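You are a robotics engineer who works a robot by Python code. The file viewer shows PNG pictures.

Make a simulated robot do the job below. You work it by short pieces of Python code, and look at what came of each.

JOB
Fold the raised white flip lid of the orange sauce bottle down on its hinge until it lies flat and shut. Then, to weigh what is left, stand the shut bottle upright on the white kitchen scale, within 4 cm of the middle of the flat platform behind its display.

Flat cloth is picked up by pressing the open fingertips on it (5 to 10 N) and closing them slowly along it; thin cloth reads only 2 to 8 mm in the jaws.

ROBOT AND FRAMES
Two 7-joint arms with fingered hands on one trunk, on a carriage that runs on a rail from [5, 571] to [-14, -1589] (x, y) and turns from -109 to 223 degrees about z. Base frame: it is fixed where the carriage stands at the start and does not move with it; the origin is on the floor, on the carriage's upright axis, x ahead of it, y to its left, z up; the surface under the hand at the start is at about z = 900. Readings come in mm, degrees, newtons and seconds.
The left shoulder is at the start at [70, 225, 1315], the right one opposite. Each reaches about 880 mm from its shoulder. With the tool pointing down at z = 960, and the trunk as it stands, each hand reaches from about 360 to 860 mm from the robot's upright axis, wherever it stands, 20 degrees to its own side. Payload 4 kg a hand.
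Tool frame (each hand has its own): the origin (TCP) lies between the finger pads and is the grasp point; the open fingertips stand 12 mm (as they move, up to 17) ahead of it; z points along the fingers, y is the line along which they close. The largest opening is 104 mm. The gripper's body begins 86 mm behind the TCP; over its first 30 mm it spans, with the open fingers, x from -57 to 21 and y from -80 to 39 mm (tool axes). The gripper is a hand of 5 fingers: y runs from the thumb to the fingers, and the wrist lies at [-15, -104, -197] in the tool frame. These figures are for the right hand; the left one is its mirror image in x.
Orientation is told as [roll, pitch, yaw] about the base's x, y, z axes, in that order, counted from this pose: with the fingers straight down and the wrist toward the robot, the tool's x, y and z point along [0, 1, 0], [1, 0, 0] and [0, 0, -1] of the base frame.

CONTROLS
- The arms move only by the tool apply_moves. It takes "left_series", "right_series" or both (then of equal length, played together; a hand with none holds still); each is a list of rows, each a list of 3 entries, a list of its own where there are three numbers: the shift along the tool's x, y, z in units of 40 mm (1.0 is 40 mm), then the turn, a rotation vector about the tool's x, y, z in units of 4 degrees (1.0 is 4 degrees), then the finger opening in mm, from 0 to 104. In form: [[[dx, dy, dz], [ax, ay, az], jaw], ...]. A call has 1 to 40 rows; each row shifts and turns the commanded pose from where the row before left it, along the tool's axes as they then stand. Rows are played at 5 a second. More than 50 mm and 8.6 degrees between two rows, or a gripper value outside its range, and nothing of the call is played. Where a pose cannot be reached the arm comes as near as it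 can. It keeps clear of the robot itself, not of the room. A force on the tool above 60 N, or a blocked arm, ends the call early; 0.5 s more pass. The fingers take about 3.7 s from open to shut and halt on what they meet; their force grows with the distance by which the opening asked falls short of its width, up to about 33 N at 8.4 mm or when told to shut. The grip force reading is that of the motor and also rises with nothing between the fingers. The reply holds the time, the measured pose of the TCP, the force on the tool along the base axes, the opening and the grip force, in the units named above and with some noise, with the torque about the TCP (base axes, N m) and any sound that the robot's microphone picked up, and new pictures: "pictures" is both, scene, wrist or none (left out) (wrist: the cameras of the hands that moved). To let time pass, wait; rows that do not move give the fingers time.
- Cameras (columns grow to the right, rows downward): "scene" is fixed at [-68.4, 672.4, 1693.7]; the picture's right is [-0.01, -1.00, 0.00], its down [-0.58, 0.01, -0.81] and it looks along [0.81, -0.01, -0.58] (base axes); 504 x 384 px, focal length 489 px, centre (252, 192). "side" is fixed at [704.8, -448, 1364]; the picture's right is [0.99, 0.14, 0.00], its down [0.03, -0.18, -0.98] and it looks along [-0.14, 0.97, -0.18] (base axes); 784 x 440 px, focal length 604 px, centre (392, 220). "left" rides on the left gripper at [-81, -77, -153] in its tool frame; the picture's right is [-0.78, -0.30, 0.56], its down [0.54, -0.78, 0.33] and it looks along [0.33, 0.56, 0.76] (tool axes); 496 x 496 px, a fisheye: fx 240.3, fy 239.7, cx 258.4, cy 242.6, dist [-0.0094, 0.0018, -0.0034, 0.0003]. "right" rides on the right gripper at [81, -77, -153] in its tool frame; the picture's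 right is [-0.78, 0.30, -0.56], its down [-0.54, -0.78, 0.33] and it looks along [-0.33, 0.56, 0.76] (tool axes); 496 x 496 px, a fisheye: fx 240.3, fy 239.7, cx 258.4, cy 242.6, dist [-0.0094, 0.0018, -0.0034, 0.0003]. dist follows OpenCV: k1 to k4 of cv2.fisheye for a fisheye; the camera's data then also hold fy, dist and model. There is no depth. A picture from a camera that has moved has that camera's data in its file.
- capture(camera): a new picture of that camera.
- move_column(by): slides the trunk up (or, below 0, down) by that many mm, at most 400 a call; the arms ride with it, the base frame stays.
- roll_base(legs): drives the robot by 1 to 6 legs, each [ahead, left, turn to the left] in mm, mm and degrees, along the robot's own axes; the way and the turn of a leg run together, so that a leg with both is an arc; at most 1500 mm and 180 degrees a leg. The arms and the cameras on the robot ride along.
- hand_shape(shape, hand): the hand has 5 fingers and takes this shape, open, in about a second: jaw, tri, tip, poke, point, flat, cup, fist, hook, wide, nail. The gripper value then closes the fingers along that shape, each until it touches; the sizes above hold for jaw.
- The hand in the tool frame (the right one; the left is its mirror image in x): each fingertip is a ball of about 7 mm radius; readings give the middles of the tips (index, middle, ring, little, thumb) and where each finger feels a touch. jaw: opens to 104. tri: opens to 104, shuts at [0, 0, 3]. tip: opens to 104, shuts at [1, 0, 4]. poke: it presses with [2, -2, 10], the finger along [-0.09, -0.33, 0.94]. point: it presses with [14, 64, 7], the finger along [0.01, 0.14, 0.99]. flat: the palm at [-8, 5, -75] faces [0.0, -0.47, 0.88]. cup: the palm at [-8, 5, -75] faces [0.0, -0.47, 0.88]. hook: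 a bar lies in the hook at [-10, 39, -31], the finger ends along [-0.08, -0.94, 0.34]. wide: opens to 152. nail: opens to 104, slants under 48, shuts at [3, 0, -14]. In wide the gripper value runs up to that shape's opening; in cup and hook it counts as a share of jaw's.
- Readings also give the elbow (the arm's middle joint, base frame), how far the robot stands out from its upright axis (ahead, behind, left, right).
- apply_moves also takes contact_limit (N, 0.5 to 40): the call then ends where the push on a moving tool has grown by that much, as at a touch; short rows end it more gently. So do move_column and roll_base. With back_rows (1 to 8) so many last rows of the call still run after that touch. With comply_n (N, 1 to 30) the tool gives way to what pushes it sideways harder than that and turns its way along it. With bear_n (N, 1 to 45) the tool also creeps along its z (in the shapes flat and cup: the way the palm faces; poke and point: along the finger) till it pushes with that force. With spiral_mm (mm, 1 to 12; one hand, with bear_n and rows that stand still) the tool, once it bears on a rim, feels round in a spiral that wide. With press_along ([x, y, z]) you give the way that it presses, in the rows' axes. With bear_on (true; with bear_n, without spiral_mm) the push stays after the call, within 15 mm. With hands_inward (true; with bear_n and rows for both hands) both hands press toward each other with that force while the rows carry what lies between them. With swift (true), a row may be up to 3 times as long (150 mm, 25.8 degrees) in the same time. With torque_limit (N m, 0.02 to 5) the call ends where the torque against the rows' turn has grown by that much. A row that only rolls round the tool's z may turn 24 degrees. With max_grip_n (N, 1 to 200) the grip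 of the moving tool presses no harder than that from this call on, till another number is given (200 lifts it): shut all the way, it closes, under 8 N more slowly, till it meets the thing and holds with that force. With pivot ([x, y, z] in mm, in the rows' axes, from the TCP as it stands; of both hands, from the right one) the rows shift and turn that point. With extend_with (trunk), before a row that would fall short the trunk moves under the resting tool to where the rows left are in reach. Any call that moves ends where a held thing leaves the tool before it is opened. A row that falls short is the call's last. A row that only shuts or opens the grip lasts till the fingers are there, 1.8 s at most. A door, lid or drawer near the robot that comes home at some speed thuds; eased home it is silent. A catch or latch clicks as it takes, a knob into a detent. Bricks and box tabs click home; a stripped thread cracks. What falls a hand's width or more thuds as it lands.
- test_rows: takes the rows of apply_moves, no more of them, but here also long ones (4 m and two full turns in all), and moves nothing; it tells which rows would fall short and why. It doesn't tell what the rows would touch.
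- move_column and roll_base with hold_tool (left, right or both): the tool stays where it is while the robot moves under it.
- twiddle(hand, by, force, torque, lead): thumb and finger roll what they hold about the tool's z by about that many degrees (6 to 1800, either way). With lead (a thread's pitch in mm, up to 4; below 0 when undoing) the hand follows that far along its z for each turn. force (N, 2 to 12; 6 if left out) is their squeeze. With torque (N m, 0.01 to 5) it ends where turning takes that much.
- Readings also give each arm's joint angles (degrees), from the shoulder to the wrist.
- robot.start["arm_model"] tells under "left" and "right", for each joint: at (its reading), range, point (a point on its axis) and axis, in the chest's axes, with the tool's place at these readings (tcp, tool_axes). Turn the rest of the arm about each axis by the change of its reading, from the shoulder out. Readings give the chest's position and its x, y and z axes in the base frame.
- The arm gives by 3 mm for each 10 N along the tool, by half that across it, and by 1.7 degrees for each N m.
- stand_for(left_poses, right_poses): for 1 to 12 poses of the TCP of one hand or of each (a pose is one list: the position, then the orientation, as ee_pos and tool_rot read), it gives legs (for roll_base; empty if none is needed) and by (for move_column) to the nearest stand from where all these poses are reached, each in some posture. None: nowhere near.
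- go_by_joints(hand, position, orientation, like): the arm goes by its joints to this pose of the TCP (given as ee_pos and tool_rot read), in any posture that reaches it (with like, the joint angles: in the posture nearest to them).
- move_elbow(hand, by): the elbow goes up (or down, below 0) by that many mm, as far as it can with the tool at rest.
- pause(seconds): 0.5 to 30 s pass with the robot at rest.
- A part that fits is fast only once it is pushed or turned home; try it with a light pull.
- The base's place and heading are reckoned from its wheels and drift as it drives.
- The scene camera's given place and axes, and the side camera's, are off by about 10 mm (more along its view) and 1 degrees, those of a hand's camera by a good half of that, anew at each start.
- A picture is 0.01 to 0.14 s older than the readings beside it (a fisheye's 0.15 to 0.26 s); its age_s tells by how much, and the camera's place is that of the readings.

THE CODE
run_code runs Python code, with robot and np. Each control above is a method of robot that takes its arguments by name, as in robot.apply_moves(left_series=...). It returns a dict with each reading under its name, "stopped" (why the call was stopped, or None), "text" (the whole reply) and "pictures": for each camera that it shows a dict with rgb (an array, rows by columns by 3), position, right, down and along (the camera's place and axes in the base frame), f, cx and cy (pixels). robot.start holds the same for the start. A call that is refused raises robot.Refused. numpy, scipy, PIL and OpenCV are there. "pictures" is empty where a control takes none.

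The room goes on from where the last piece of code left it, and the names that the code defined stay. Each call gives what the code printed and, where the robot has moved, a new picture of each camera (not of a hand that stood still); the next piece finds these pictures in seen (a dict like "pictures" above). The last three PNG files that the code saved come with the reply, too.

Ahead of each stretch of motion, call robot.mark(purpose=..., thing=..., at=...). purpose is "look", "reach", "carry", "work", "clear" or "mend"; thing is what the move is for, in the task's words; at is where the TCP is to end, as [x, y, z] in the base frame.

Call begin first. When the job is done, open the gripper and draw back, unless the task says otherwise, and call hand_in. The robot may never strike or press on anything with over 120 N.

Request:
begin()

```text
The code runs in /workdir/runs/start0.
time: 0.0
left_ee_pos: [331.8, 348.0, 1322.0]
left_tool_rot: [-0.1, 0.1, 0.1]
left_contact_force: [0.5, -0.3, 0.1]
left_wrist_torque: [-0.03, 0.02, -0.01]
left_finger_gap: 103.9
left_finger_force: 0.0
left_shape: jaw
left_fingertips: [[-5.6, 57.5, 3.2], [11.3, 59.6, 4.4], [28.3, 60.1, 0.6], [42.7, 57.1, -19.8], [-0.2, -59.1, 2.2]]
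left_joint angles: [61.1, 100.2, -13.9, 134.8, 104.0, -90.8, 41.6]
left_elbow: [28.7, 562.9, 1360.5]
right_ee_pos: [510.6, 30.8, 1310.0]
right_tool_rot: [0.1, 0.0, 0.0]
right_contact_force: [-0.5, 0.2, 0.5]
right_wrist_torque: [0.01, 0.01, 0.01]
right_finger_gap: 103.7
right_finger_force: 0.0
right_shape: jaw
right_fingertips: [[6.6, 58.3, 4.0], [-11.2, 59.1, 3.7], [-27.5, 58.9, -0.2], [-42.9, 57.4, -18.7], [0.2, -59.0, 1.7]]
right_joint angles: [120.5, 16.1, -90.9, 100.0, -96.6, 88.3, -96.0]
right_elbow: [355.0, -298.3, 1483.2]
trunk travel left (down, up): [-810.0, 130.0]
robot x, y, heading: [-0.9, 0.6, 0.2]
stands out: [586.0, 228.0, 792.0, 1810.0]
chest position: [-0.5, -0.7, 1314.9]
chest axes: [[1.0, 0.0, 0.0], [0.0, 1.0, 0.0], [0.0, 0.0, 1.0]]
at 0 s; pictures: scene, right, left, side
```

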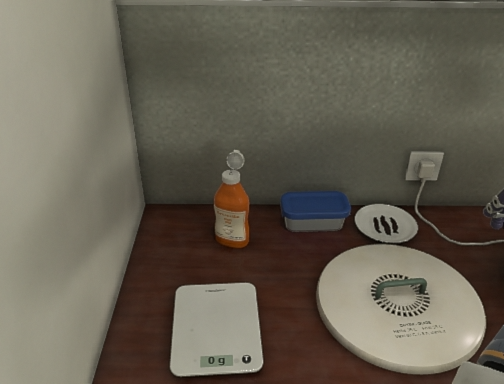

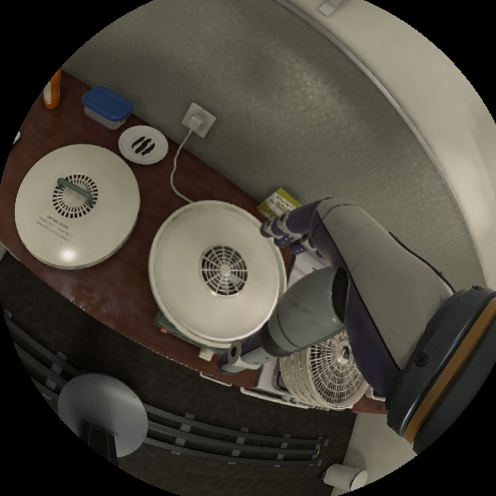

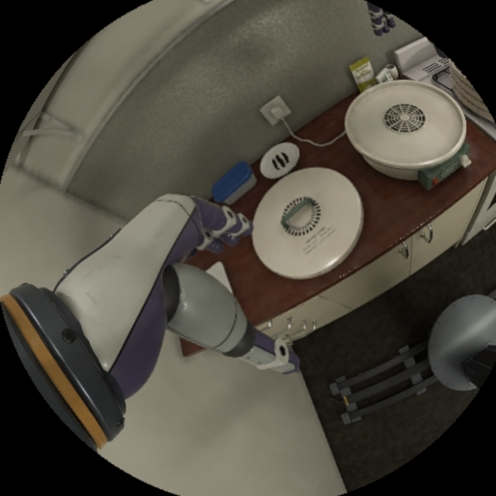

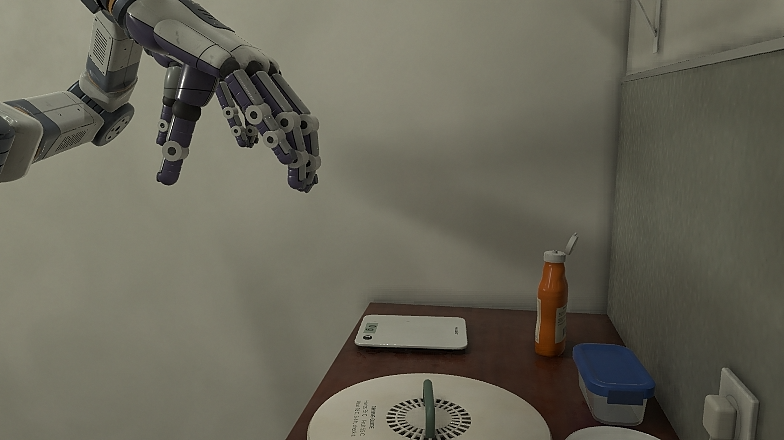

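```python
from PIL import Image
import cv2, json
S=robot.start
print(S.keys())
P=S['pictures']
for k,v in P.items():
    print(k,{a:(b if a!='rgb' else b.shape) for a,b in v.items()})
def crop(p,box,s,name):
    im=Image.fromarray(p['rgb']).crop(box)
    im=im.resize((im.width*s,im.height*s),Image.BICUBIC); im.save(name)
crop(P['scene'],(190,140,280,260),8,'a.png')
crop(P['side'],(505,220,605,370),7,'b.png')
crop(P['scene'],(150,270,290,384),7,'c.png')
print(json.dumps(S['arm_model'],default=lambda x:np.array(x).tolist()))
```

```text
dict_keys(['stopped', 'text', 'time', 'left_ee_pos', 'left_tool_rot', 'left_contact_force', 'left_wrist_torque', 'left_finger_gap', 'left_finger_force', 'left_shape', 'left_fingertips', 'left_joint angles', 'left_elbow', 'right_ee_pos', 'right_tool_rot', 'right_contact_force', 'right_wrist_torque', 'right_finger_gap', 'right_finger_force', 'right_shape', 'right_fingertips', 'right_joint angles', 'right_elbow', 'trunk travel left (down, up)', 'robot x, y, heading', 'stands out', 'chest position', 'chest axes', 'pictures', 'arm_model'])
scene {'position': array([ -68.4,  672.4, 1693.7]), 'right': array([-0.0095, -1.    ,  0.    ]), 'down': array([-0.5818,  0.0055, -0.8133]), 'along': array([ 0.8133, -0.0077, -0.5819]), 'f': 489.4, 'cx': 252.0, 'cy': 192.0, 'age_s': 0.037, 'rgb': (384, 504, 3)}
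right {'position': array([ 432.6,  111.4, 1462.6]), 'right': array([ 0.2962, -0.7765,  0.5562]), 'down': array([-0.7761, -0.5351, -0.3336]), 'along': array([ 0.5566, -0.3328, -0.7612]), 'f': 240.3, 'cx': 258.4, 'cy': 242.6, 'fy': 239.7, 'dist': array([-0.0094,  0.0018, -0.0034,  0.0003]), 'model': 'fisheye', 'age_s': 0.21, 'rgb': (496, 496, 3)}
left {'position': array([ 254.5,  265.5, 1474.5]), 'right': array([-0.2938, -0.7775, -0.5559]), 'down': array([-0.7769,  0.5331, -0.3351]), 'along': array([ 0.5569,  0.3333, -0.7606]), 'f': 240.3, 'cx': 258.4, 'cy': 242.6, 'fy': 239.7, 'dist': array([-0.0094,  0.0018, -0.0034,  0.0003]), 'model': 'fisheye', 'age_s': 0.234, 'rgb': (496, 496, 3)}
side {'position': array([ 704.8, -448. , 1364. ]), 'right': array([0.99  , 0.1408, 0.    ]), 'down': array([ 0.0255, -0.1793, -0.9835]), 'along': array([-0.1385,  0.9737, -0.1812]), 'f': 604.4, 'cx': 392.0, 'cy': 220.0, 'age_s': 0.071, 'rgb': (440, 784, 3)}
{"left": {"at": [61.14, 100.22, -13.91, 134.77, 104.01, -90.8, 41.6], "range": [[-66.0, 170.0], [-23.0, 147.0], [-147.0, 147.0], [2.0, 144.0], [-164.0, 164.0], [-115.0, 115.0], [-172.0, 172.0]], "point": [[70.0, 155.0, 0.0], [70.0, 225.0, 0.0], [54.1, 325.4, 8.7], [30.7, 560.5, 43.8], [98.3, 507.2, 102.7], [226.5, 362.9, 203.3], [259.6, 362.9, 159.4]], "axis": [[0.0, -1.0, 0.0], [0.4827, 0.0, 0.8758], [0.1553, -0.9841, -0.0856], [0.7206, 0.1721, -0.6716], [-0.5891, 0.6628, -0.4622], [-0.5292, -0.7488, -0.3991], [-0.6024, 0.0002, 0.7982]], "slides": [false, false, false, false, false, false, false], "tcp": [331.1, 347.8, 6.2], "tool_axes": [[-0.001, 1.0, -0.0011], [1.0, 0.001, 0.0007], [0.0007, -0.0011, -1.0]]}, "right": {"at": [120.5, 16.13, -90.94, 100.01, -96.65, 88.33, -95.97], "range": [[-66.0, 170.0], [-23.0, 147.0], [-147.0, 147.0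], [2.0, 144.0], [-164.0, 164.0], [-115.0, 115.0], [-172.0, 172.0]], "point": [[70.0, -155.0, 0.0], [70.0, -225.0, 0.0], [154.4, -253.3, 49.7], [356.3, -300.2, 168.3], [383.7, -200.6, 182.5], [405.5, 15.8, 191.2], [438.6, 15.8, 147.3]], "axis": [[0.0, -1.0, 0.0], [0.5076, 0.0, -0.8616], [0.8277, -0.2778, 0.4876], [-0.5036, 0.0158, 0.8638], [0.1001, 0.9942, 0.0402], [-0.7941, 0.1041, -0.5988], [0.6022, 0.001, -0.7984]], "slides": [false, false, false, false, false, false, false], "tcp": [510.0, 31.0, -6.0], "tool_axes": [[-0.0005, 1.0, 0.0009], [1.0, 0.0005, 0.0005], [0.0005, 0.0009, -1.0]]}}
at 0 s; pictures: a.png, b.png, c.png
```

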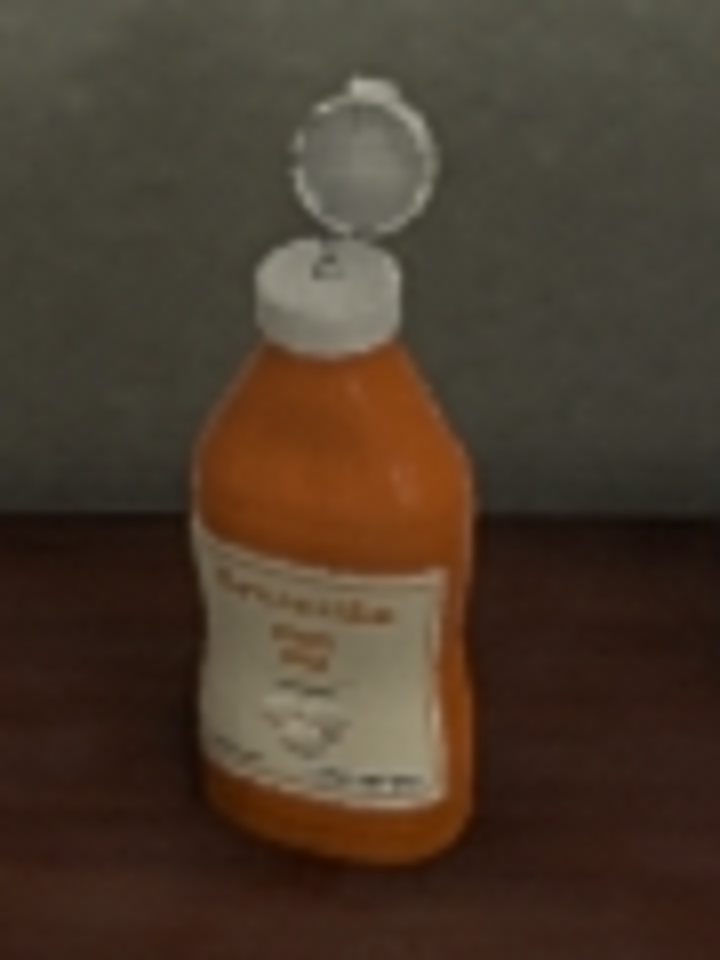

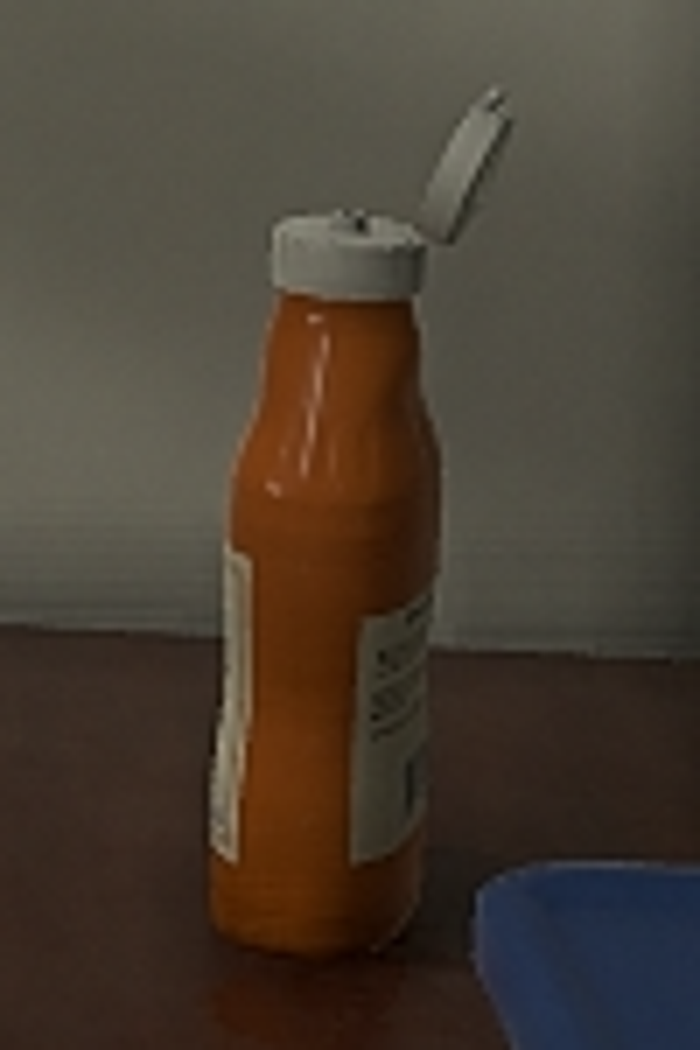

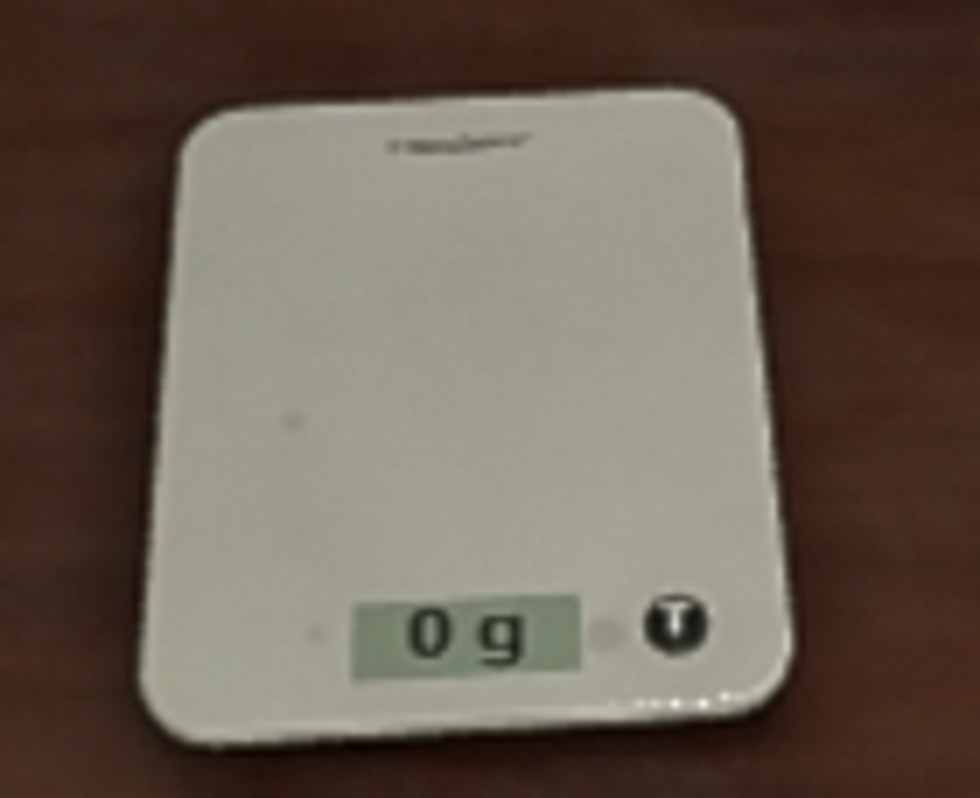

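```python
from scipy.spatial.transform import Rotation as Rot
np.set_printoptions(precision=2,suppress=True,linewidth=150)
def ray(p,u,v):
    if p.get('model')=='fisheye':
        K=np.array([[p['f'],0,p['cx']],[0,p['fy'],p['cy']],[0,0,1]])
        x,y=cv2.fisheye.undistortPoints(np.array([[[u,v]]],float),K,np.array(p['dist']))[0,0]
    else:
        x,y=(u-p['cx'])/p['f'],(v-p['cy'])/p['f']
    d=x*p['right']+y*p['down']+p['along']
    return np.array(p['position']),d/np.linalg.norm(d)
def proj(p,X):
    X=np.atleast_2d(X)-p['position']
    c=np.stack([X@p['right'],X@p['down'],X@p['along']],1)
    if p.get('model')=='fisheye':
        r=np.hypot(c[:,0],c[:,1]); th=np.arctan2(r,c[:,2]); k=p['dist']
        td=th*(1+k[0]*th**2+k[1]*th**4+k[2]*th**6+k[3]*th**8)
        return np.stack([p['cx']+p['f']*td*c[:,0]/r,p['cy']+p['fy']*td*c[:,1]/r],1)
    return np.stack([p['cx']+p['f']*c[:,0]/c[:,2],p['cy']+p['f']*c[:,1]/c[:,2]],1)
def tri(*rs):
    A=np.zeros((3,3));b=np.zeros(3)
    for o,d in rs:
        M=np.eye(3)-np.outer(d,d);A+=M;b+=M@o
    X=np.linalg.solve(A,b)
    return X,[round(float(np.linalg.norm(np.cross(X-o,d))),1) for o,d in rs]
def onz(p,u,v,z):
    o,d=ray(p,u,v);return o+d*(z-o[2])/d[2]
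sc=P['scene'];sd=P['side']
A=lambda x,y:(190+x/8,140+y/8)
B=lambda x,y:(505+x/7,220+y/7)
for n,a,b in [('nozzle',A(328,258),B(352,213)),('captop',A(328,275),B(350,232)),('tab',A(375,82),B(497,90)),('hinge',A(350,238),B(428,238)),('lidc',A(364,163),B(460,160)),('bottom',A(338,810),B(316,925))]:
    print(n,*tri(ray(sc,*a),ray(sd,*b)))
print('corner',*tri(ray(sc,145,204),ray(sd,607,314)))
C=lambda x,y:(150+x/7,270+y/7)
print('T',*tri(ray(sc,*C(676,625)),ray(sd,367.5,337.5)))
print('disp',*tri(ray(sc,*C(466,638)),ray(sd,371,328)))
print('logo',*tri(ray(sc,*C(460,145)),ray(sd,456,330)))
def avg(cam,n=8):
    ps=[robot.capture(camera=cam)['pictures'][cam] for i in range(n)]
    q=dict(ps[-1]);q['rgb']=np.mean([p['rgb'] for p in ps],0).round().astype(np.uint8);return q
sc0=avg('scene');sd0=avg('side');r0=avg('right');l0=avg('left')
def crop(p,box,s,name,g=1.0):
    a=np.clip(p['rgb']*g,0,255).astype(np.uint8)
    im=Image.fromarray(a).crop(box)
    im=im.resize((im.width*s,im.height*s),Image.BICUBIC); im.save(name); return im
crop(sd0,(340,290,490,370),7,'a.png',1.5)
crop(sd0,(530,225,590,275),16,'b.png',1.8)
crop(r0,(0,40,200,240),5,'c.png',1.5)
```

```text
nozzle [ 853.31  711.31 1093.86] [3.9, 3.9]
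captop [ 853.01  711.46 1088.43] [4.0, 4.0]
tab [ 887.51  697.92 1131.36] [4.5, 4.5]
hinge [ 872.75  705.7  1088.45] [4.4, 4.4]
lidc [ 879.04  701.41 1110.6 ] [5.2, 5.2]
bottom [853.62 713.57 887.49] [3.3, 3.3]
corner [1009.44  956.37  889.17] [4.2, 4.2]
T [492.93 678.18 912.67] [2.8, 2.8]
disp [490.15 733.83 911.75] [2.8, 2.8]
logo [666.17 744.35 912.06] [3.5, 3.5]
at 0 s; pictures: a.png, b.png, c.png
```

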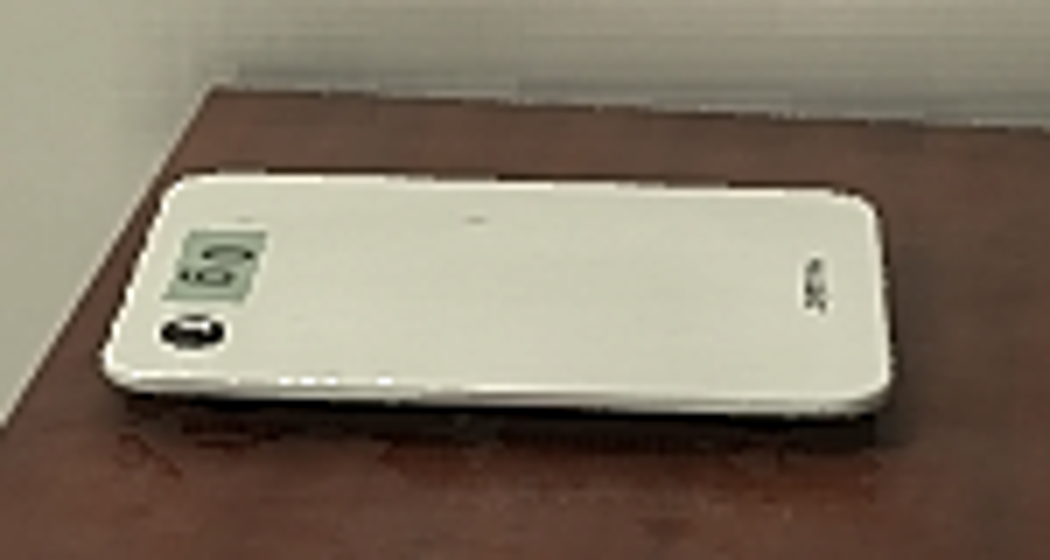

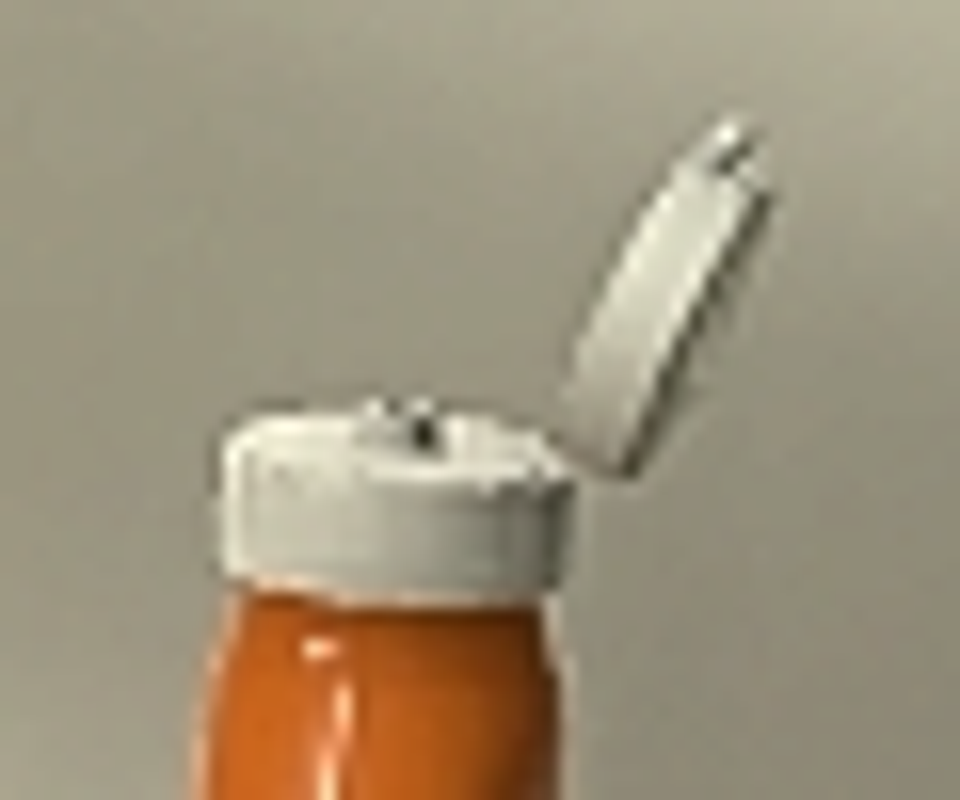

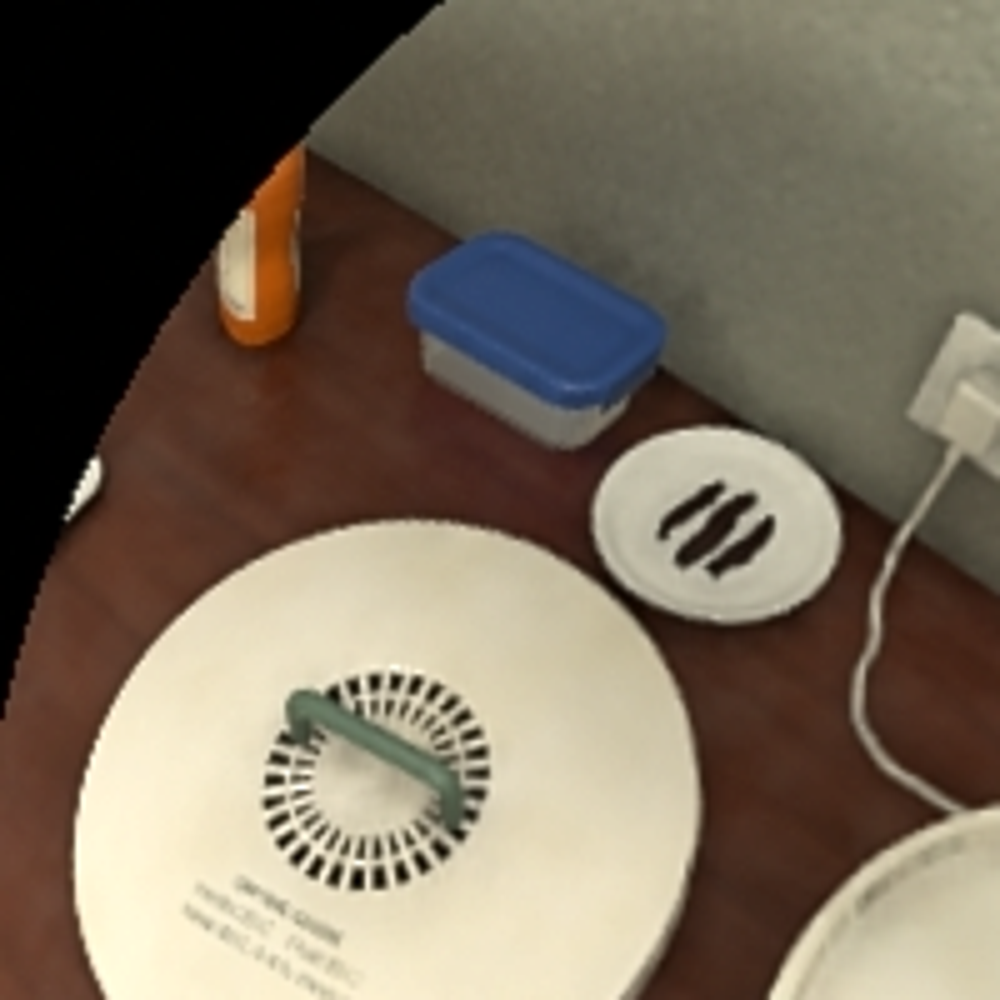

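```python
crop(sc0,(270,130,504,384),4,'a.png',1.4)
crop(l0,(160,80,400,380),4,'b.png',1.4)
crop(sd0,(0,0,340,220),3,'c.png',1.6)
```

```text
at 0 s; pictures: a.png, b.png, c.png
```

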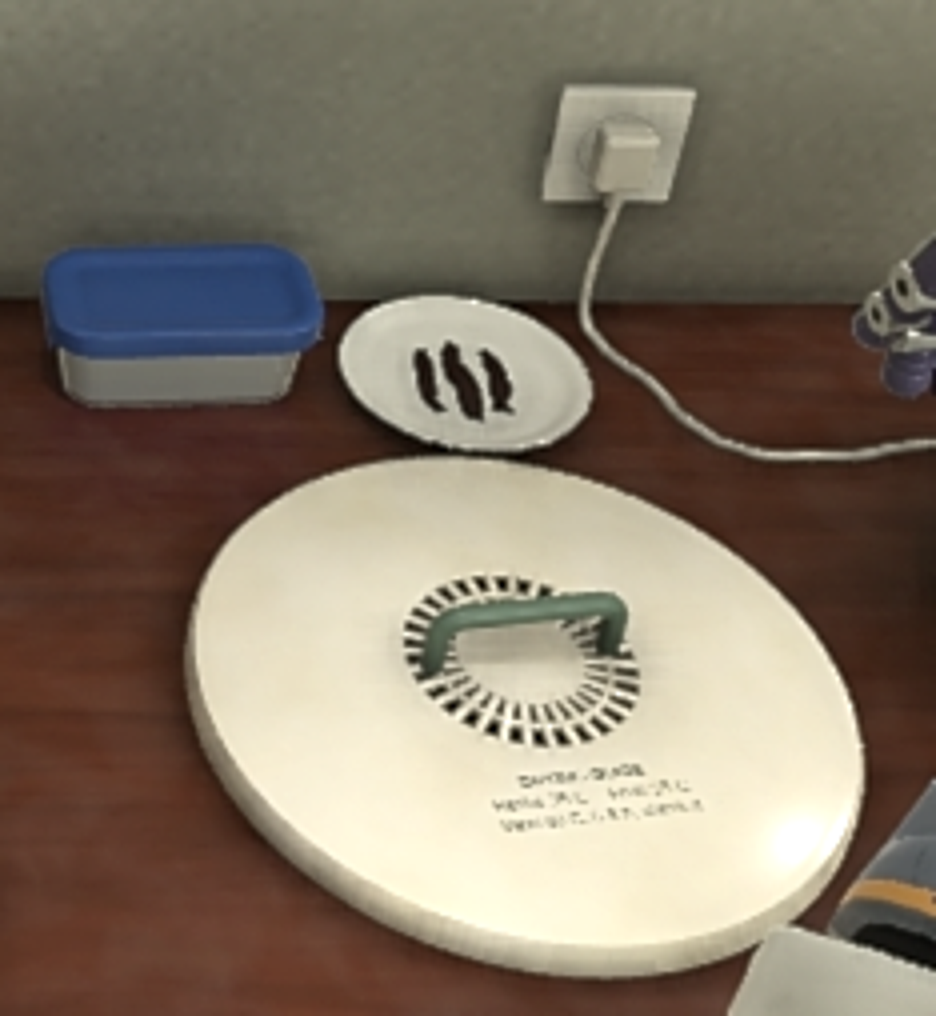

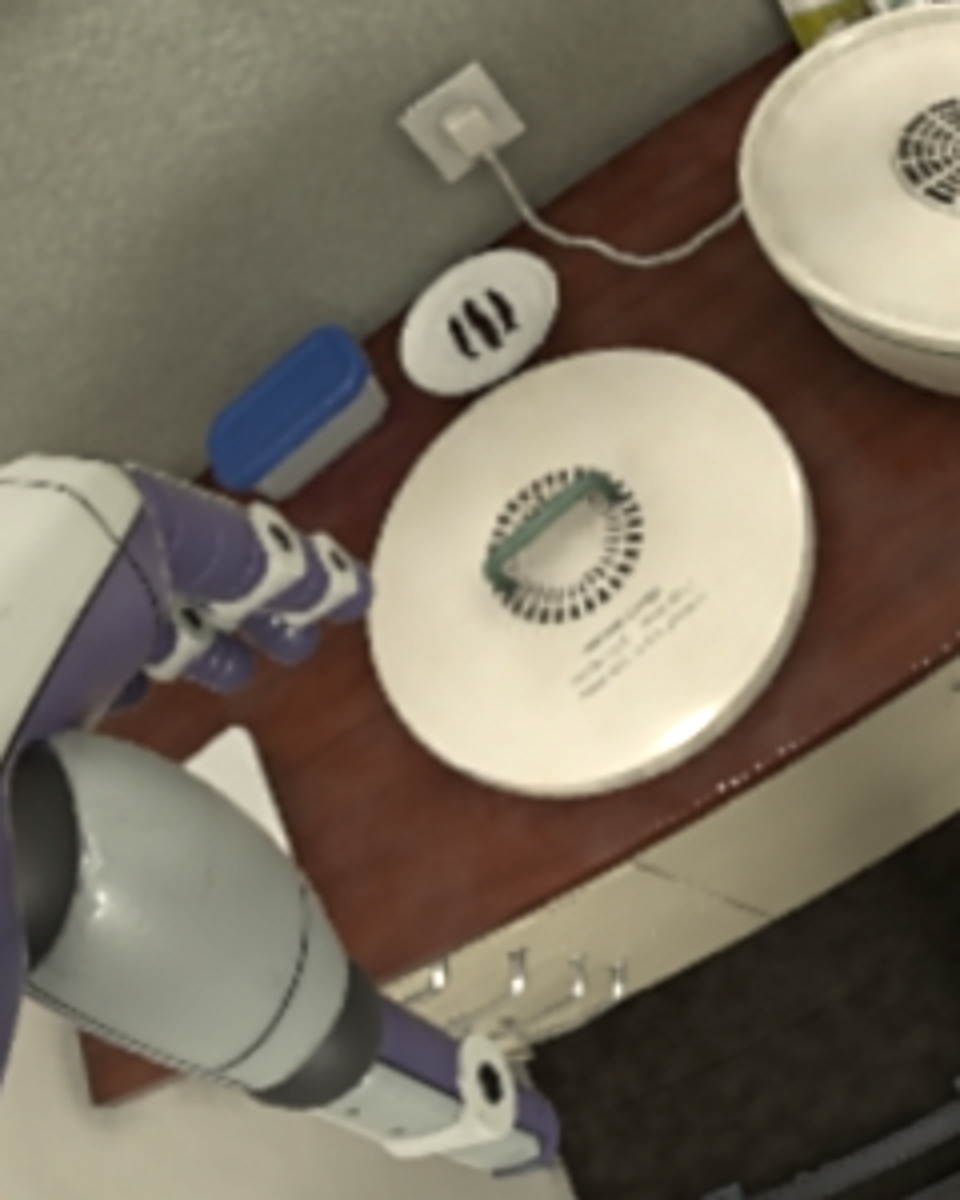

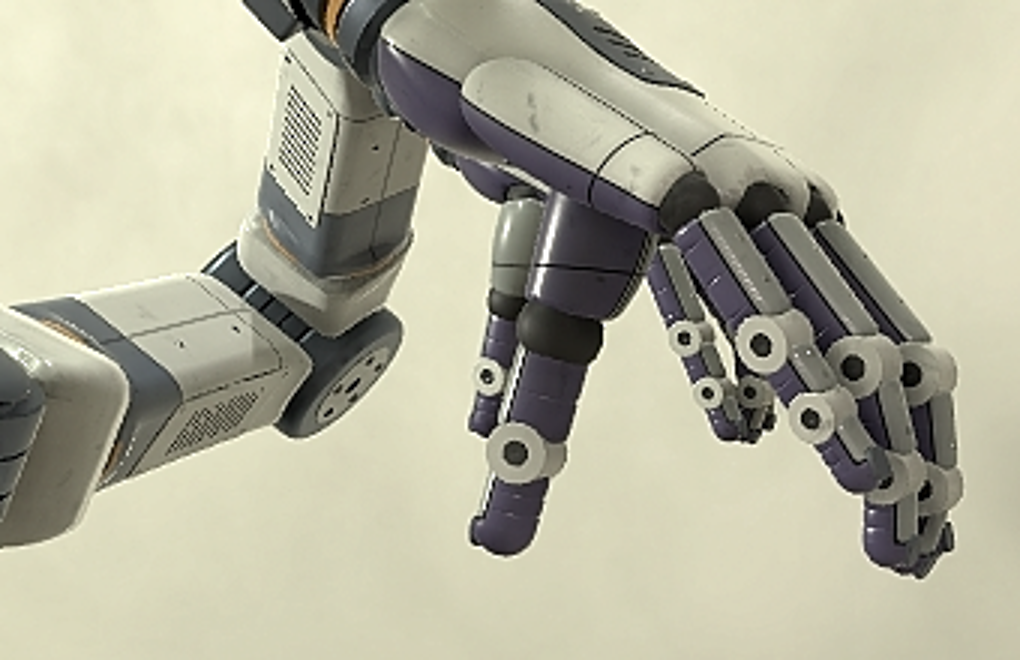

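```python
crop(sd0,(280,280,784,440),3,'d.png',1.6)
crop(l0,(0,0,496,496),2,'e.png',1.4)
crop(r0,(0,0,496,496),2,'f.png',1.4)
```

```text
at 0 s; pictures: d.png, e.png, f.png
```

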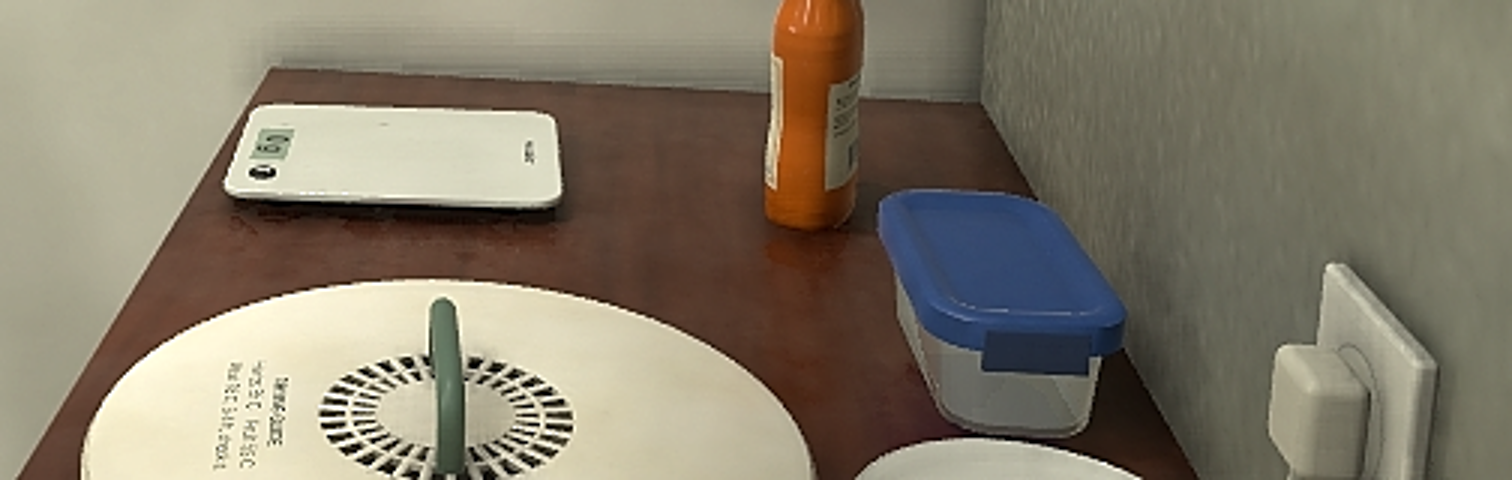

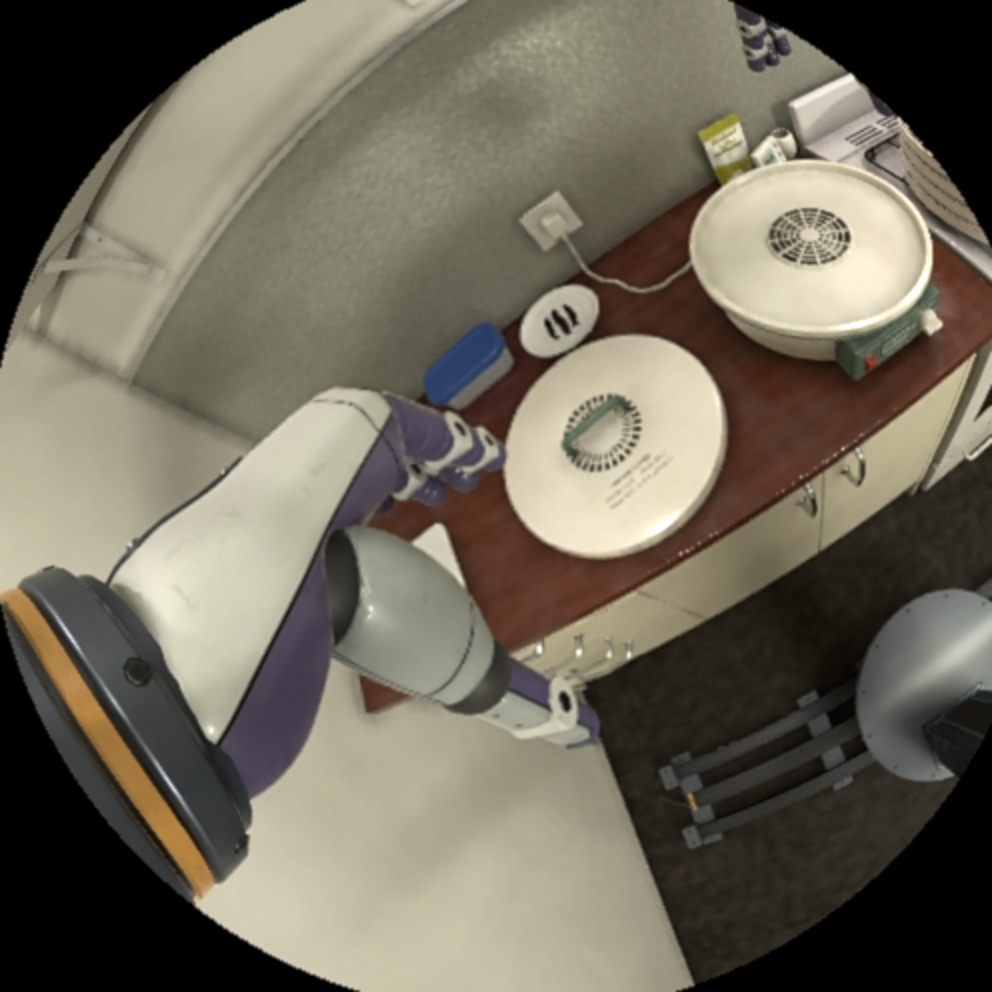

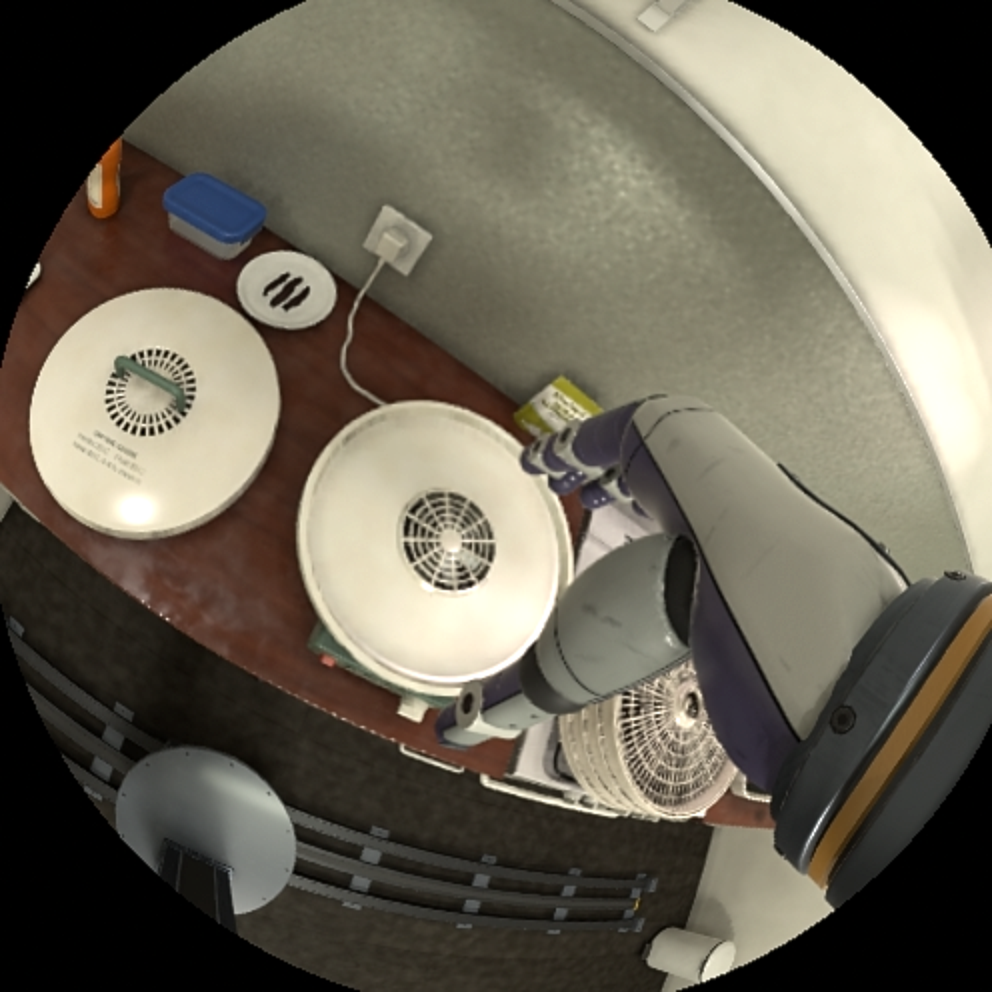

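```python
from scipy.optimize import least_squares
R0=np.array([[0,1,0],[1,0,0],[0,0,-1.]]).T
def Rm(rpy): return Rot.from_euler('xyz',rpy,degrees=True).as_matrix()@R0
def rpy(R): return Rot.from_matrix(R@R0.T).as_euler('xyz',degrees=True)
def pose(r,h): return np.array(r[h+'_ee_pos'],float),Rm(r[h+'_tool_rot'])
def tips(r,h):
    p,R=pose(r,h);return p+np.array(r[h+'_fingertips'])@R.T
def corr(p,c):
    q=dict(p);M=np.stack([p['right'],p['down'],p['along']],1)
    M2=M@Rot.from_rotvec(np.radians(c[3:6])).as_matrix()
    q['position']=p['position']+M@c[:3];q['right'],q['down'],q['along']=M2.T;return q
views={'sc':('scene',sc0),'sd':('side',sd0),'r0':('right',r0),'l0':('left',l0)}
a_=lambda x,y:(270+x/4,130+y/4); l_=lambda x,y:(160+x/4,80+y/4); d_=lambda x,y:(280+x/3,280+y/3); r_=lambda x,y:(x/5,40+y/5); h_=lambda x,y:(x/2,y/2); s_=lambda x,y:(340+x/7,290+y/7)
obs={
'sockTL':{'sc':a_(565,86),'l0':l_(399,120),'sd':d_(1330,264),'r0':h_(385,204)},
'sockTR':{'sc':a_(696,89),'l0':l_(476,61),'sd':d_(1430,362),'r0':h_(433,235)},
'sockBL':{'sc':a_(542,199),'l0':l_(449,184),'r0':h_(362,245)},
'sockBR':{'sc':a_(667,202),'l0':l_(525,128),'r0':h_(408,277)},
'jerk':{'sc':a_(463,381),'l0':l_(483,323),'r0':r_(716,530)},
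'vent':{'sc':a_(522,658),'l0':l_(565,544),'r0':r_(376,778),'sd':d_(447,414)},
'guide':{'sc':a_(582,775),'l0':l_(622,621),'r0':r_(281,914),'sd':d_(278,412)},
'box':{'sc':a_(182,288),'l0':l_(283,396),'r0':r_(537,305),'sd':d_(992,250)},
'corner':{'sc':(145,204),'sd':(607,314)},
'fcorner':{'sd':s_(213,87),'l0':l_(94,1106)},
'captop':{'sc':A(328,275),'sd':B(350,232)},
'tab':{'sc':A(375,82),'sd':B(497,90)},
'hinge':{'sc':A(350,238),'sd':B(428,238)},
'bottom':{'sc':A(338,810),'sd':B(316,925),'r0':r_(260,315)},
'T':{'sc':C(676,625),'sd':s_(193,332)},
'disp':{'sc':C(466,638),'sd':s_(215,265)},
'logo':{'sc':C(460,145),'sd':s_(815,282)},
'spot':{'sc':C(292,421),'sd':s_(476,219)},
'splash':{'sc':(117,4),'sd':(622,81),'l0':h_(131,384)},
}
fixed=[('sd',(505/3,530/3),tips(S,'right')[4]),('sd',(484/3,420/3),tips(S,'left')[4]),('sd',(857/3,468/3),tips(S,'right')[3]),('sd',(888/3,545/3),tips(S,'right')[2])]
zc={'corner':900,'fcorner':900,'bottom':900}
cams=['scene','side','right','left']
def BA():
    names=list(obs)
    X0=[tri(*[ray(views[v][1],*uv) for v,uv in obs[n].items()])[0] for n in names]
    def res(x):
        cs={c:x[6*i:6*i+6] for i,c in enumerate(cams)};X=x[24:].reshape(-1,3)
        V={k:corr(p,cs[c]) for k,(c,p) in views.items()}
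        r=[]
        for c in cams:
            k=1 if c in('scene','side') else .55
            r+=list(cs[c]/(k*np.array([7,7,12,.7,.7,.7])))
        for n,Xn in zip(names,X):
            for v,uv in obs[n].items(): r+=list((proj(V[v],Xn)[0]-uv)/0.7)
            if n in zc: r.append((Xn[2]-zc[n])/3)
        for v,uv,Xn in fixed: r+=list((proj(V[v],Xn)[0]-uv)/1.5)
        return np.array(r)
    s=least_squares(res,np.r_[np.zeros(24),np.ravel(X0)],loss='soft_l1')
    cs={c:s.x[6*i:6*i+6] for i,c in enumerate(cams)}
    return cs,dict(zip(names,s.x[24:].reshape(-1,3))),s
cs,X,s=BA()
print(s.cost,np.abs(s.fun).max())
for c in cs:print(c,cs[c])
for n in X:print(n,X[n])
scC=corr(sc0,cs['scene']);sdC=corr(sd0,cs['side']);lC=corr(l0,cs['left'])
zs=X['disp'][2]
print([onz(scC,*C(*u),zs) for u in [(182,108),(738,84),(800,712),(134,745)]])
print('wall floor',onz(lC,*h_(610,765),0),onz(lC,*h_(692,980),0))
print('dehyd',tri(ray(lC,*h_(809,235)),ray(corr(r0,cs['right']),*h_(450,541))))
print('box',[onz(scC,*a_(*u),X['box'][2]) for u in [(42,250),(50,340),(322,335),(300,245)]])
```

```text
12.294489845264046 1.8672629884235092
scene [-2.04  0.05  4.32  0.43  0.11 -0.4 ]
side [ 4.21 -2.1  15.6   0.   -0.33 -0.13]
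right [ 1.19 -3.51  8.4   0.24 -0.    0.34]
left [-0.1  -0.71  7.39 -0.21 -0.04  0.57]
sockTL [ 986.75  265.7  1072.61]
sockTR [ 988.36  183.99 1073.35]
sockBL [980.92 267.27 994.26]
sockBR [987.47 182.87 988.11]
jerk [900.39 322.45 908.91]
vent [642.61 355.53 933.4 ]
guide [564.01 346.67 933.91]
box [916.3  502.38 969.98]
corner [1000.84  951.05  900.46]
fcorner [447.8  957.93 899.12]
captop [ 848.28  710.65 1095.89]
tab [ 882.3   697.77 1138.41]
hinge [ 867.79  705.03 1096.08]
bottom [849.11 710.65 898.72]
T [494.3  675.26 921.05]
disp [490.67 730.18 920.41]
logo [665.26 741.2  920.7 ]
spot [561.57 782.35 919.82]
splash [ 997.76  947.08 1421.95]
[array([680.45, 827.23, 920.41]), array([690.55, 656.41, 920.41]), array([468.39, 643.3 , 920.41]), array([459.2 , 812.9 , 920.41])]
wall floor [211.87 966.47   0.  ] [-679.94  972.16    0.  ]
dehyd (array([663.88, -39.44, 998.2 ]), [0.6, 0.6])
box [array([957.16, 589.44, 969.98]), array([863.47, 589.75, 969.98]), array([868.69, 425.27, 969.98]), array([963.19, 423.2 , 969.98])]
at 0 s; pictures: none, as the robot has not moved
```

```python
bc=np.array([848.5,710.7])
def edges(p,z):
    u,v=proj(p,[*bc,z])[0]
    us=np.arange(u-28,u+28,.1)
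    im=p['rgb'].astype(np.float32)
    row=cv2.remap(im,(us-.5).astype(np.float32)[None],np.full((1,len(us)),v-.5,np.float32),cv2.INTER_LINEAR)[0]
    dist=(np.array([*bc,z])-p['position'])@p['along']
    dl=np.linalg.norm(row-row[:30].mean(0),axis=1);dr=np.linalg.norm(row-row[-70:-50].mean(0),axis=1)
    a=us[np.argmax(dl>22)];b=us[len(us)-51-np.argmax(dr[:-50][::-1]>22)]
    return np.array([a-u,b-u,b-a])*dist/p['f']
for z in range(910,1100,10): print(z,edges(scC,z),edges(sdC,z))
AM=S['arm_model']
def fk(h,q):
    m=AM[h];R=np.eye(3);t=np.zeros(3);pts=[]
    for i in range(7):
        a=np.array(m['axis'][i]);p=np.array(m['point'][i]);pts.append(R@p+t)
        Ri=Rot.from_rotvec(a/np.linalg.norm(a)*np.radians(q[i]-m['at'][i])).as_matrix()
        t=R@(p-Ri@p)+t;R=R@Ri
    return R@np.array(m['tcp'])+t,R@np.array(m['tool_axes']).T,np.array(pts)
def Rz(a): return Rot.from_euler('z',a,degrees=True).as_matrix()
def fkw(h,q,ch):
    p,R,pts=fk(h,q);M=Rz(ch[3]);o=np.array(ch[:3]);return M@p+o,M@R,pts@M.T+o
def ik(h,p,R,ch,q0,w=0.02,el=None):
    rg=np.array(AM[h]['range'])
    def res(q):
        a,b,pts=fkw(h,q,ch)
        r=np.r_[a-p,200*Rot.from_matrix(b@R.T).as_rotvec(),w*(q-q0)]
        if el is not None: r=np.r_[r,0.02*(pts[3]-el)]
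        return r
    s=least_squares(res,np.clip(q0,rg[:,0]+3.1,rg[:,1]-3.1),bounds=(rg[:,0]+3,rg[:,1]-3))
    return s.x,np.linalg.norm(s.fun[:6]),fkw(h,s.x,ch)[2]
for h in('left','right'): print(fk(h,np.zeros(7)))
ang=np.radians(-19);n=np.array([np.cos(ang),np.sin(ang),0]);w=np.array([-n[1],n[0],0]);up=np.array([0,0,1.])
def Rgr(t):
    t=np.radians(t);z=w*np.cos(t)-up*np.sin(t);return np.stack([np.cross(n,z),n,z],1)
Rg=Rgr(10);pg=np.array([*bc,1015])+w*3
print(rpy(Rg))
for pit in(40,50,60):
    RL=Rm([0,-pit,-19]);print(RL[:,2])
    print(robot.stand_for(left_poses=[[900,693,1125,*rpy(RL)],[838,714,1110,*rpy(RL)]],right_poses=[[*pg,*rpy(Rg)]]*2))
```

```text
910 [-37.4   41.55  78.95] [-28.92  27.56  56.49]
920 [-39.89  41.84  81.73] [-31.4   19.96  51.36]
930 [-45.27  41.64  86.9 ] [-32.32  27.29  59.6 ]
940 [-41.92  41.68  83.59] [-32.46  24.54  57.  ]
950 [-41.47  40.99  82.46] [-31.64  13.89  45.53]
960 [-40.31  39.36  79.67] [-29.09  11.36  40.45]
970 [-38.69  38.69  77.38] [-30.    26.54  56.54]
980 [-39.21  38.97  78.18] [-30.53  25.92  56.45]
990 [-40.42  41.13  81.55] [-29.52  29.52  59.05]
1000 [-42.09  41.62  83.71] [-29.86  28.71  58.57]
1010 [-43.04  42.34  85.39] [-29.81  28.67  58.48]
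1020 [-40.97  42.13  83.1 ] [-29.39  28.43  57.82]
1030 [-40.53  41.    81.53] [-28.96  28.01  56.97]
1040 [-38.04  37.58  75.61] [-25.87  25.49  51.36]
1050 [-33.74  32.14  65.88] [-22.98  21.65  44.63]
1060 [-27.67  27.44  55.11] [-22.38  20.67  43.04]
1070 [-21.88  22.56  44.44] [-21.2   21.01  42.22]
1080 [-20.87  20.65  41.52] [-16.44  19.47  35.91]
1090 [-20.76  20.76  41.52] [-21.14  20.57  41.71]
(array([  34.72,  209.88, -880.41]), array([[-0. ,  0.8, -0.6],
       [ 1. ,  0. , -0. ],
       [-0. , -0.6, -0.8]]), array([[  70.  ,  155.  ,    0.  ],
       [  70.  ,  225.  ,    0.  ],
       [  69.94,  225.02, -102.02],
       [  89.98,  224.97, -340.04],
       [  69.99,  224.97, -442.41],
       [  69.99,  224.9 , -660.08],
       [  69.96,  224.89, -715.06]]))
(array([  34.74, -210.06, -880.3 ]), array([[ 0. ,  0.8, -0.6],
       [ 1. , -0. ,  0. ],
       [-0. , -0.6, -0.8]]), array([[  70.  , -155.  ,    0.  ],
       [  70.  , -225.  ,    0.  ],
       [  69.99, -224.97, -101.95],
       [  89.99, -225.01, -339.92],
       [  69.97, -225.05, -442.25],
       [  70.01, -225.08, -659.92],
       [  70.06, -225.08, -714.9 ]]))
[ 80.   0. -19.]
[ 0.61 -0.21 -0.77]
{'stopped': None, 'text': 'legs: None\nby: None', 'legs': None, 'by': None, 'pictures': {}}
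[ 0.72 -0.25 -0.64]
{'stopped': None, 'text': 'legs: None\nby: None', 'legs': None, 'by': None, 'pictures': {}}
[ 0.82 -0.28 -0.5 ]
{'stopped': None, 'text': 'legs: None\nby: None', 'legs': None, 'by': None, 'pictures': {}}
at 0 s; pictures: scene, side
```

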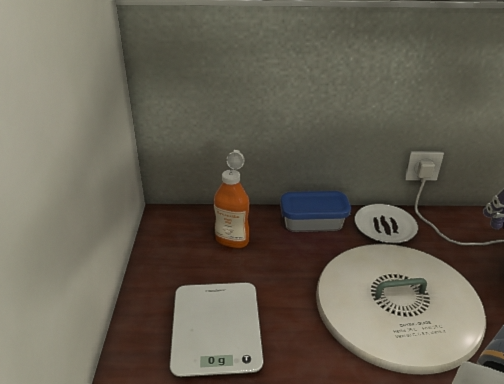

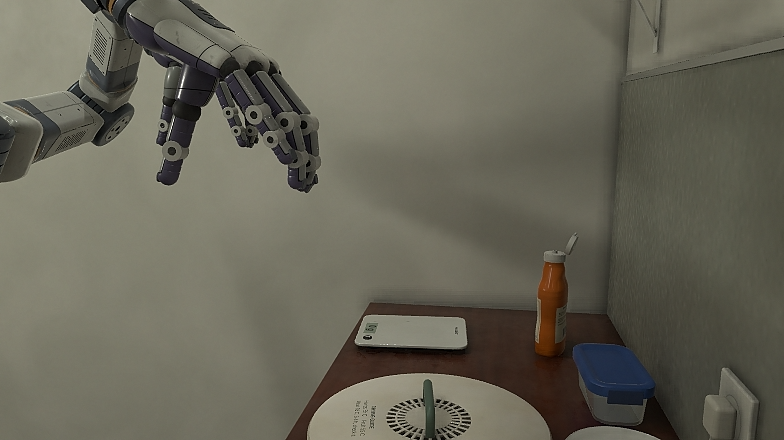

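```python
print(robot.stand_for(right_poses=[[*pg,*rpy(Rg)]])['text'])
for pit in(40,50,60):
    RL=Rm([0,-pit,-10])
    print(pit,robot.stand_for(left_poses=[[900,693,1125,*rpy(RL)]])['text'])
qr=np.array([70,10,0,40,0,0,0.]);ql=np.array([70,10,0,40,0,0,0.])
for hd in(0,3,6,10):
    ch=[5,565,1130,hd]
    q,e,pts=ik('right',pg,Rg,ch,qr);print(hd,'R',q,round(e,1),pts[3])
    for pit in (45,60):
        q,e,pts=ik('left',np.array([900,693,1125.]),Rm([0,-pit,-10]),ch,ql);print(hd,'L',pit,q,round(e,1),pts[3])
```

```text
legs: [[3.1, 366.6, 0.0], [0.0, 0.0, 60.0]]
by: -200.0
40 legs: [[4.4, 516.6, 0.0], [0.0, 0.0, -30.0]]
by: -100.0
50 legs: [[3.9, 453.2, 0.0], [0.0, 0.0, -30.0]]
by: -100.0
60 legs: [[3.9, 453.2, 0.0], [0.0, 0.0, -30.0]]
by: -100.0
0 R [ 71.28 -20.     0.23  19.11  50.75 -17.49  25.8 ] 0.0 [ 383.96  456.18 1046.39]
0 L 45 [ 73.13  -1.86  -6.37  46.56  11.6  -37.59  -4.59] 0.0 [ 405.92  776.71 1050.41]
0 L 60 [ 65.38   1.19 -12.09  52.58  13.11 -19.83  -0.23] 0.0 [ 392.26  792.83 1006.06]
3 R [ 65.06 -20.     9.47  32.12  33.64 -23.95  33.1 ] 0.0 [ 379.31  472.63 1012.69]
3 L 45 [ 76.17  -5.6   -6.29  39.86  11.89 -34.14  -5.98] 0.0 [ 397.66  775.42 1068.42]
3 L 60 [ 68.14  -2.08 -14.1   46.83  14.2  -16.85  -0.69] 0.0 [ 386.01  793.01 1021.52]
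6 R [ 61.63 -20.    15.61  40.46  27.11 -28.61  33.74] 0.0 [376.73 489.65 994.27]
6 L 45 [ 80.07  -9.48  -5.23  31.35  12.53 -29.8   -8.21] 0.0 [ 388.82  773.43 1091.84]
6 L 60 [ 71.4   -5.28 -16.69  40.07  16.16 -13.29  -1.02] 0.0 [ 379.68  793.37 1040.27]
10 R [ 58.13 -18.39  18.49  49.12  23.68 -32.97  35.47] 0.0 [376.74 504.84 974.72]
10 L 45 [ 91.75 -14.99   5.26   7.26  13.55 -17.67 -18.37] 1.3 [ 373.02  770.84 1159.96]
10 L 60 [ 77.59  -9.2  -24.74  27.93  21.54  -6.58   1.28] 0.0 [ 371.13  794.42 1075.87]
at 0 s; pictures: scene, side
```

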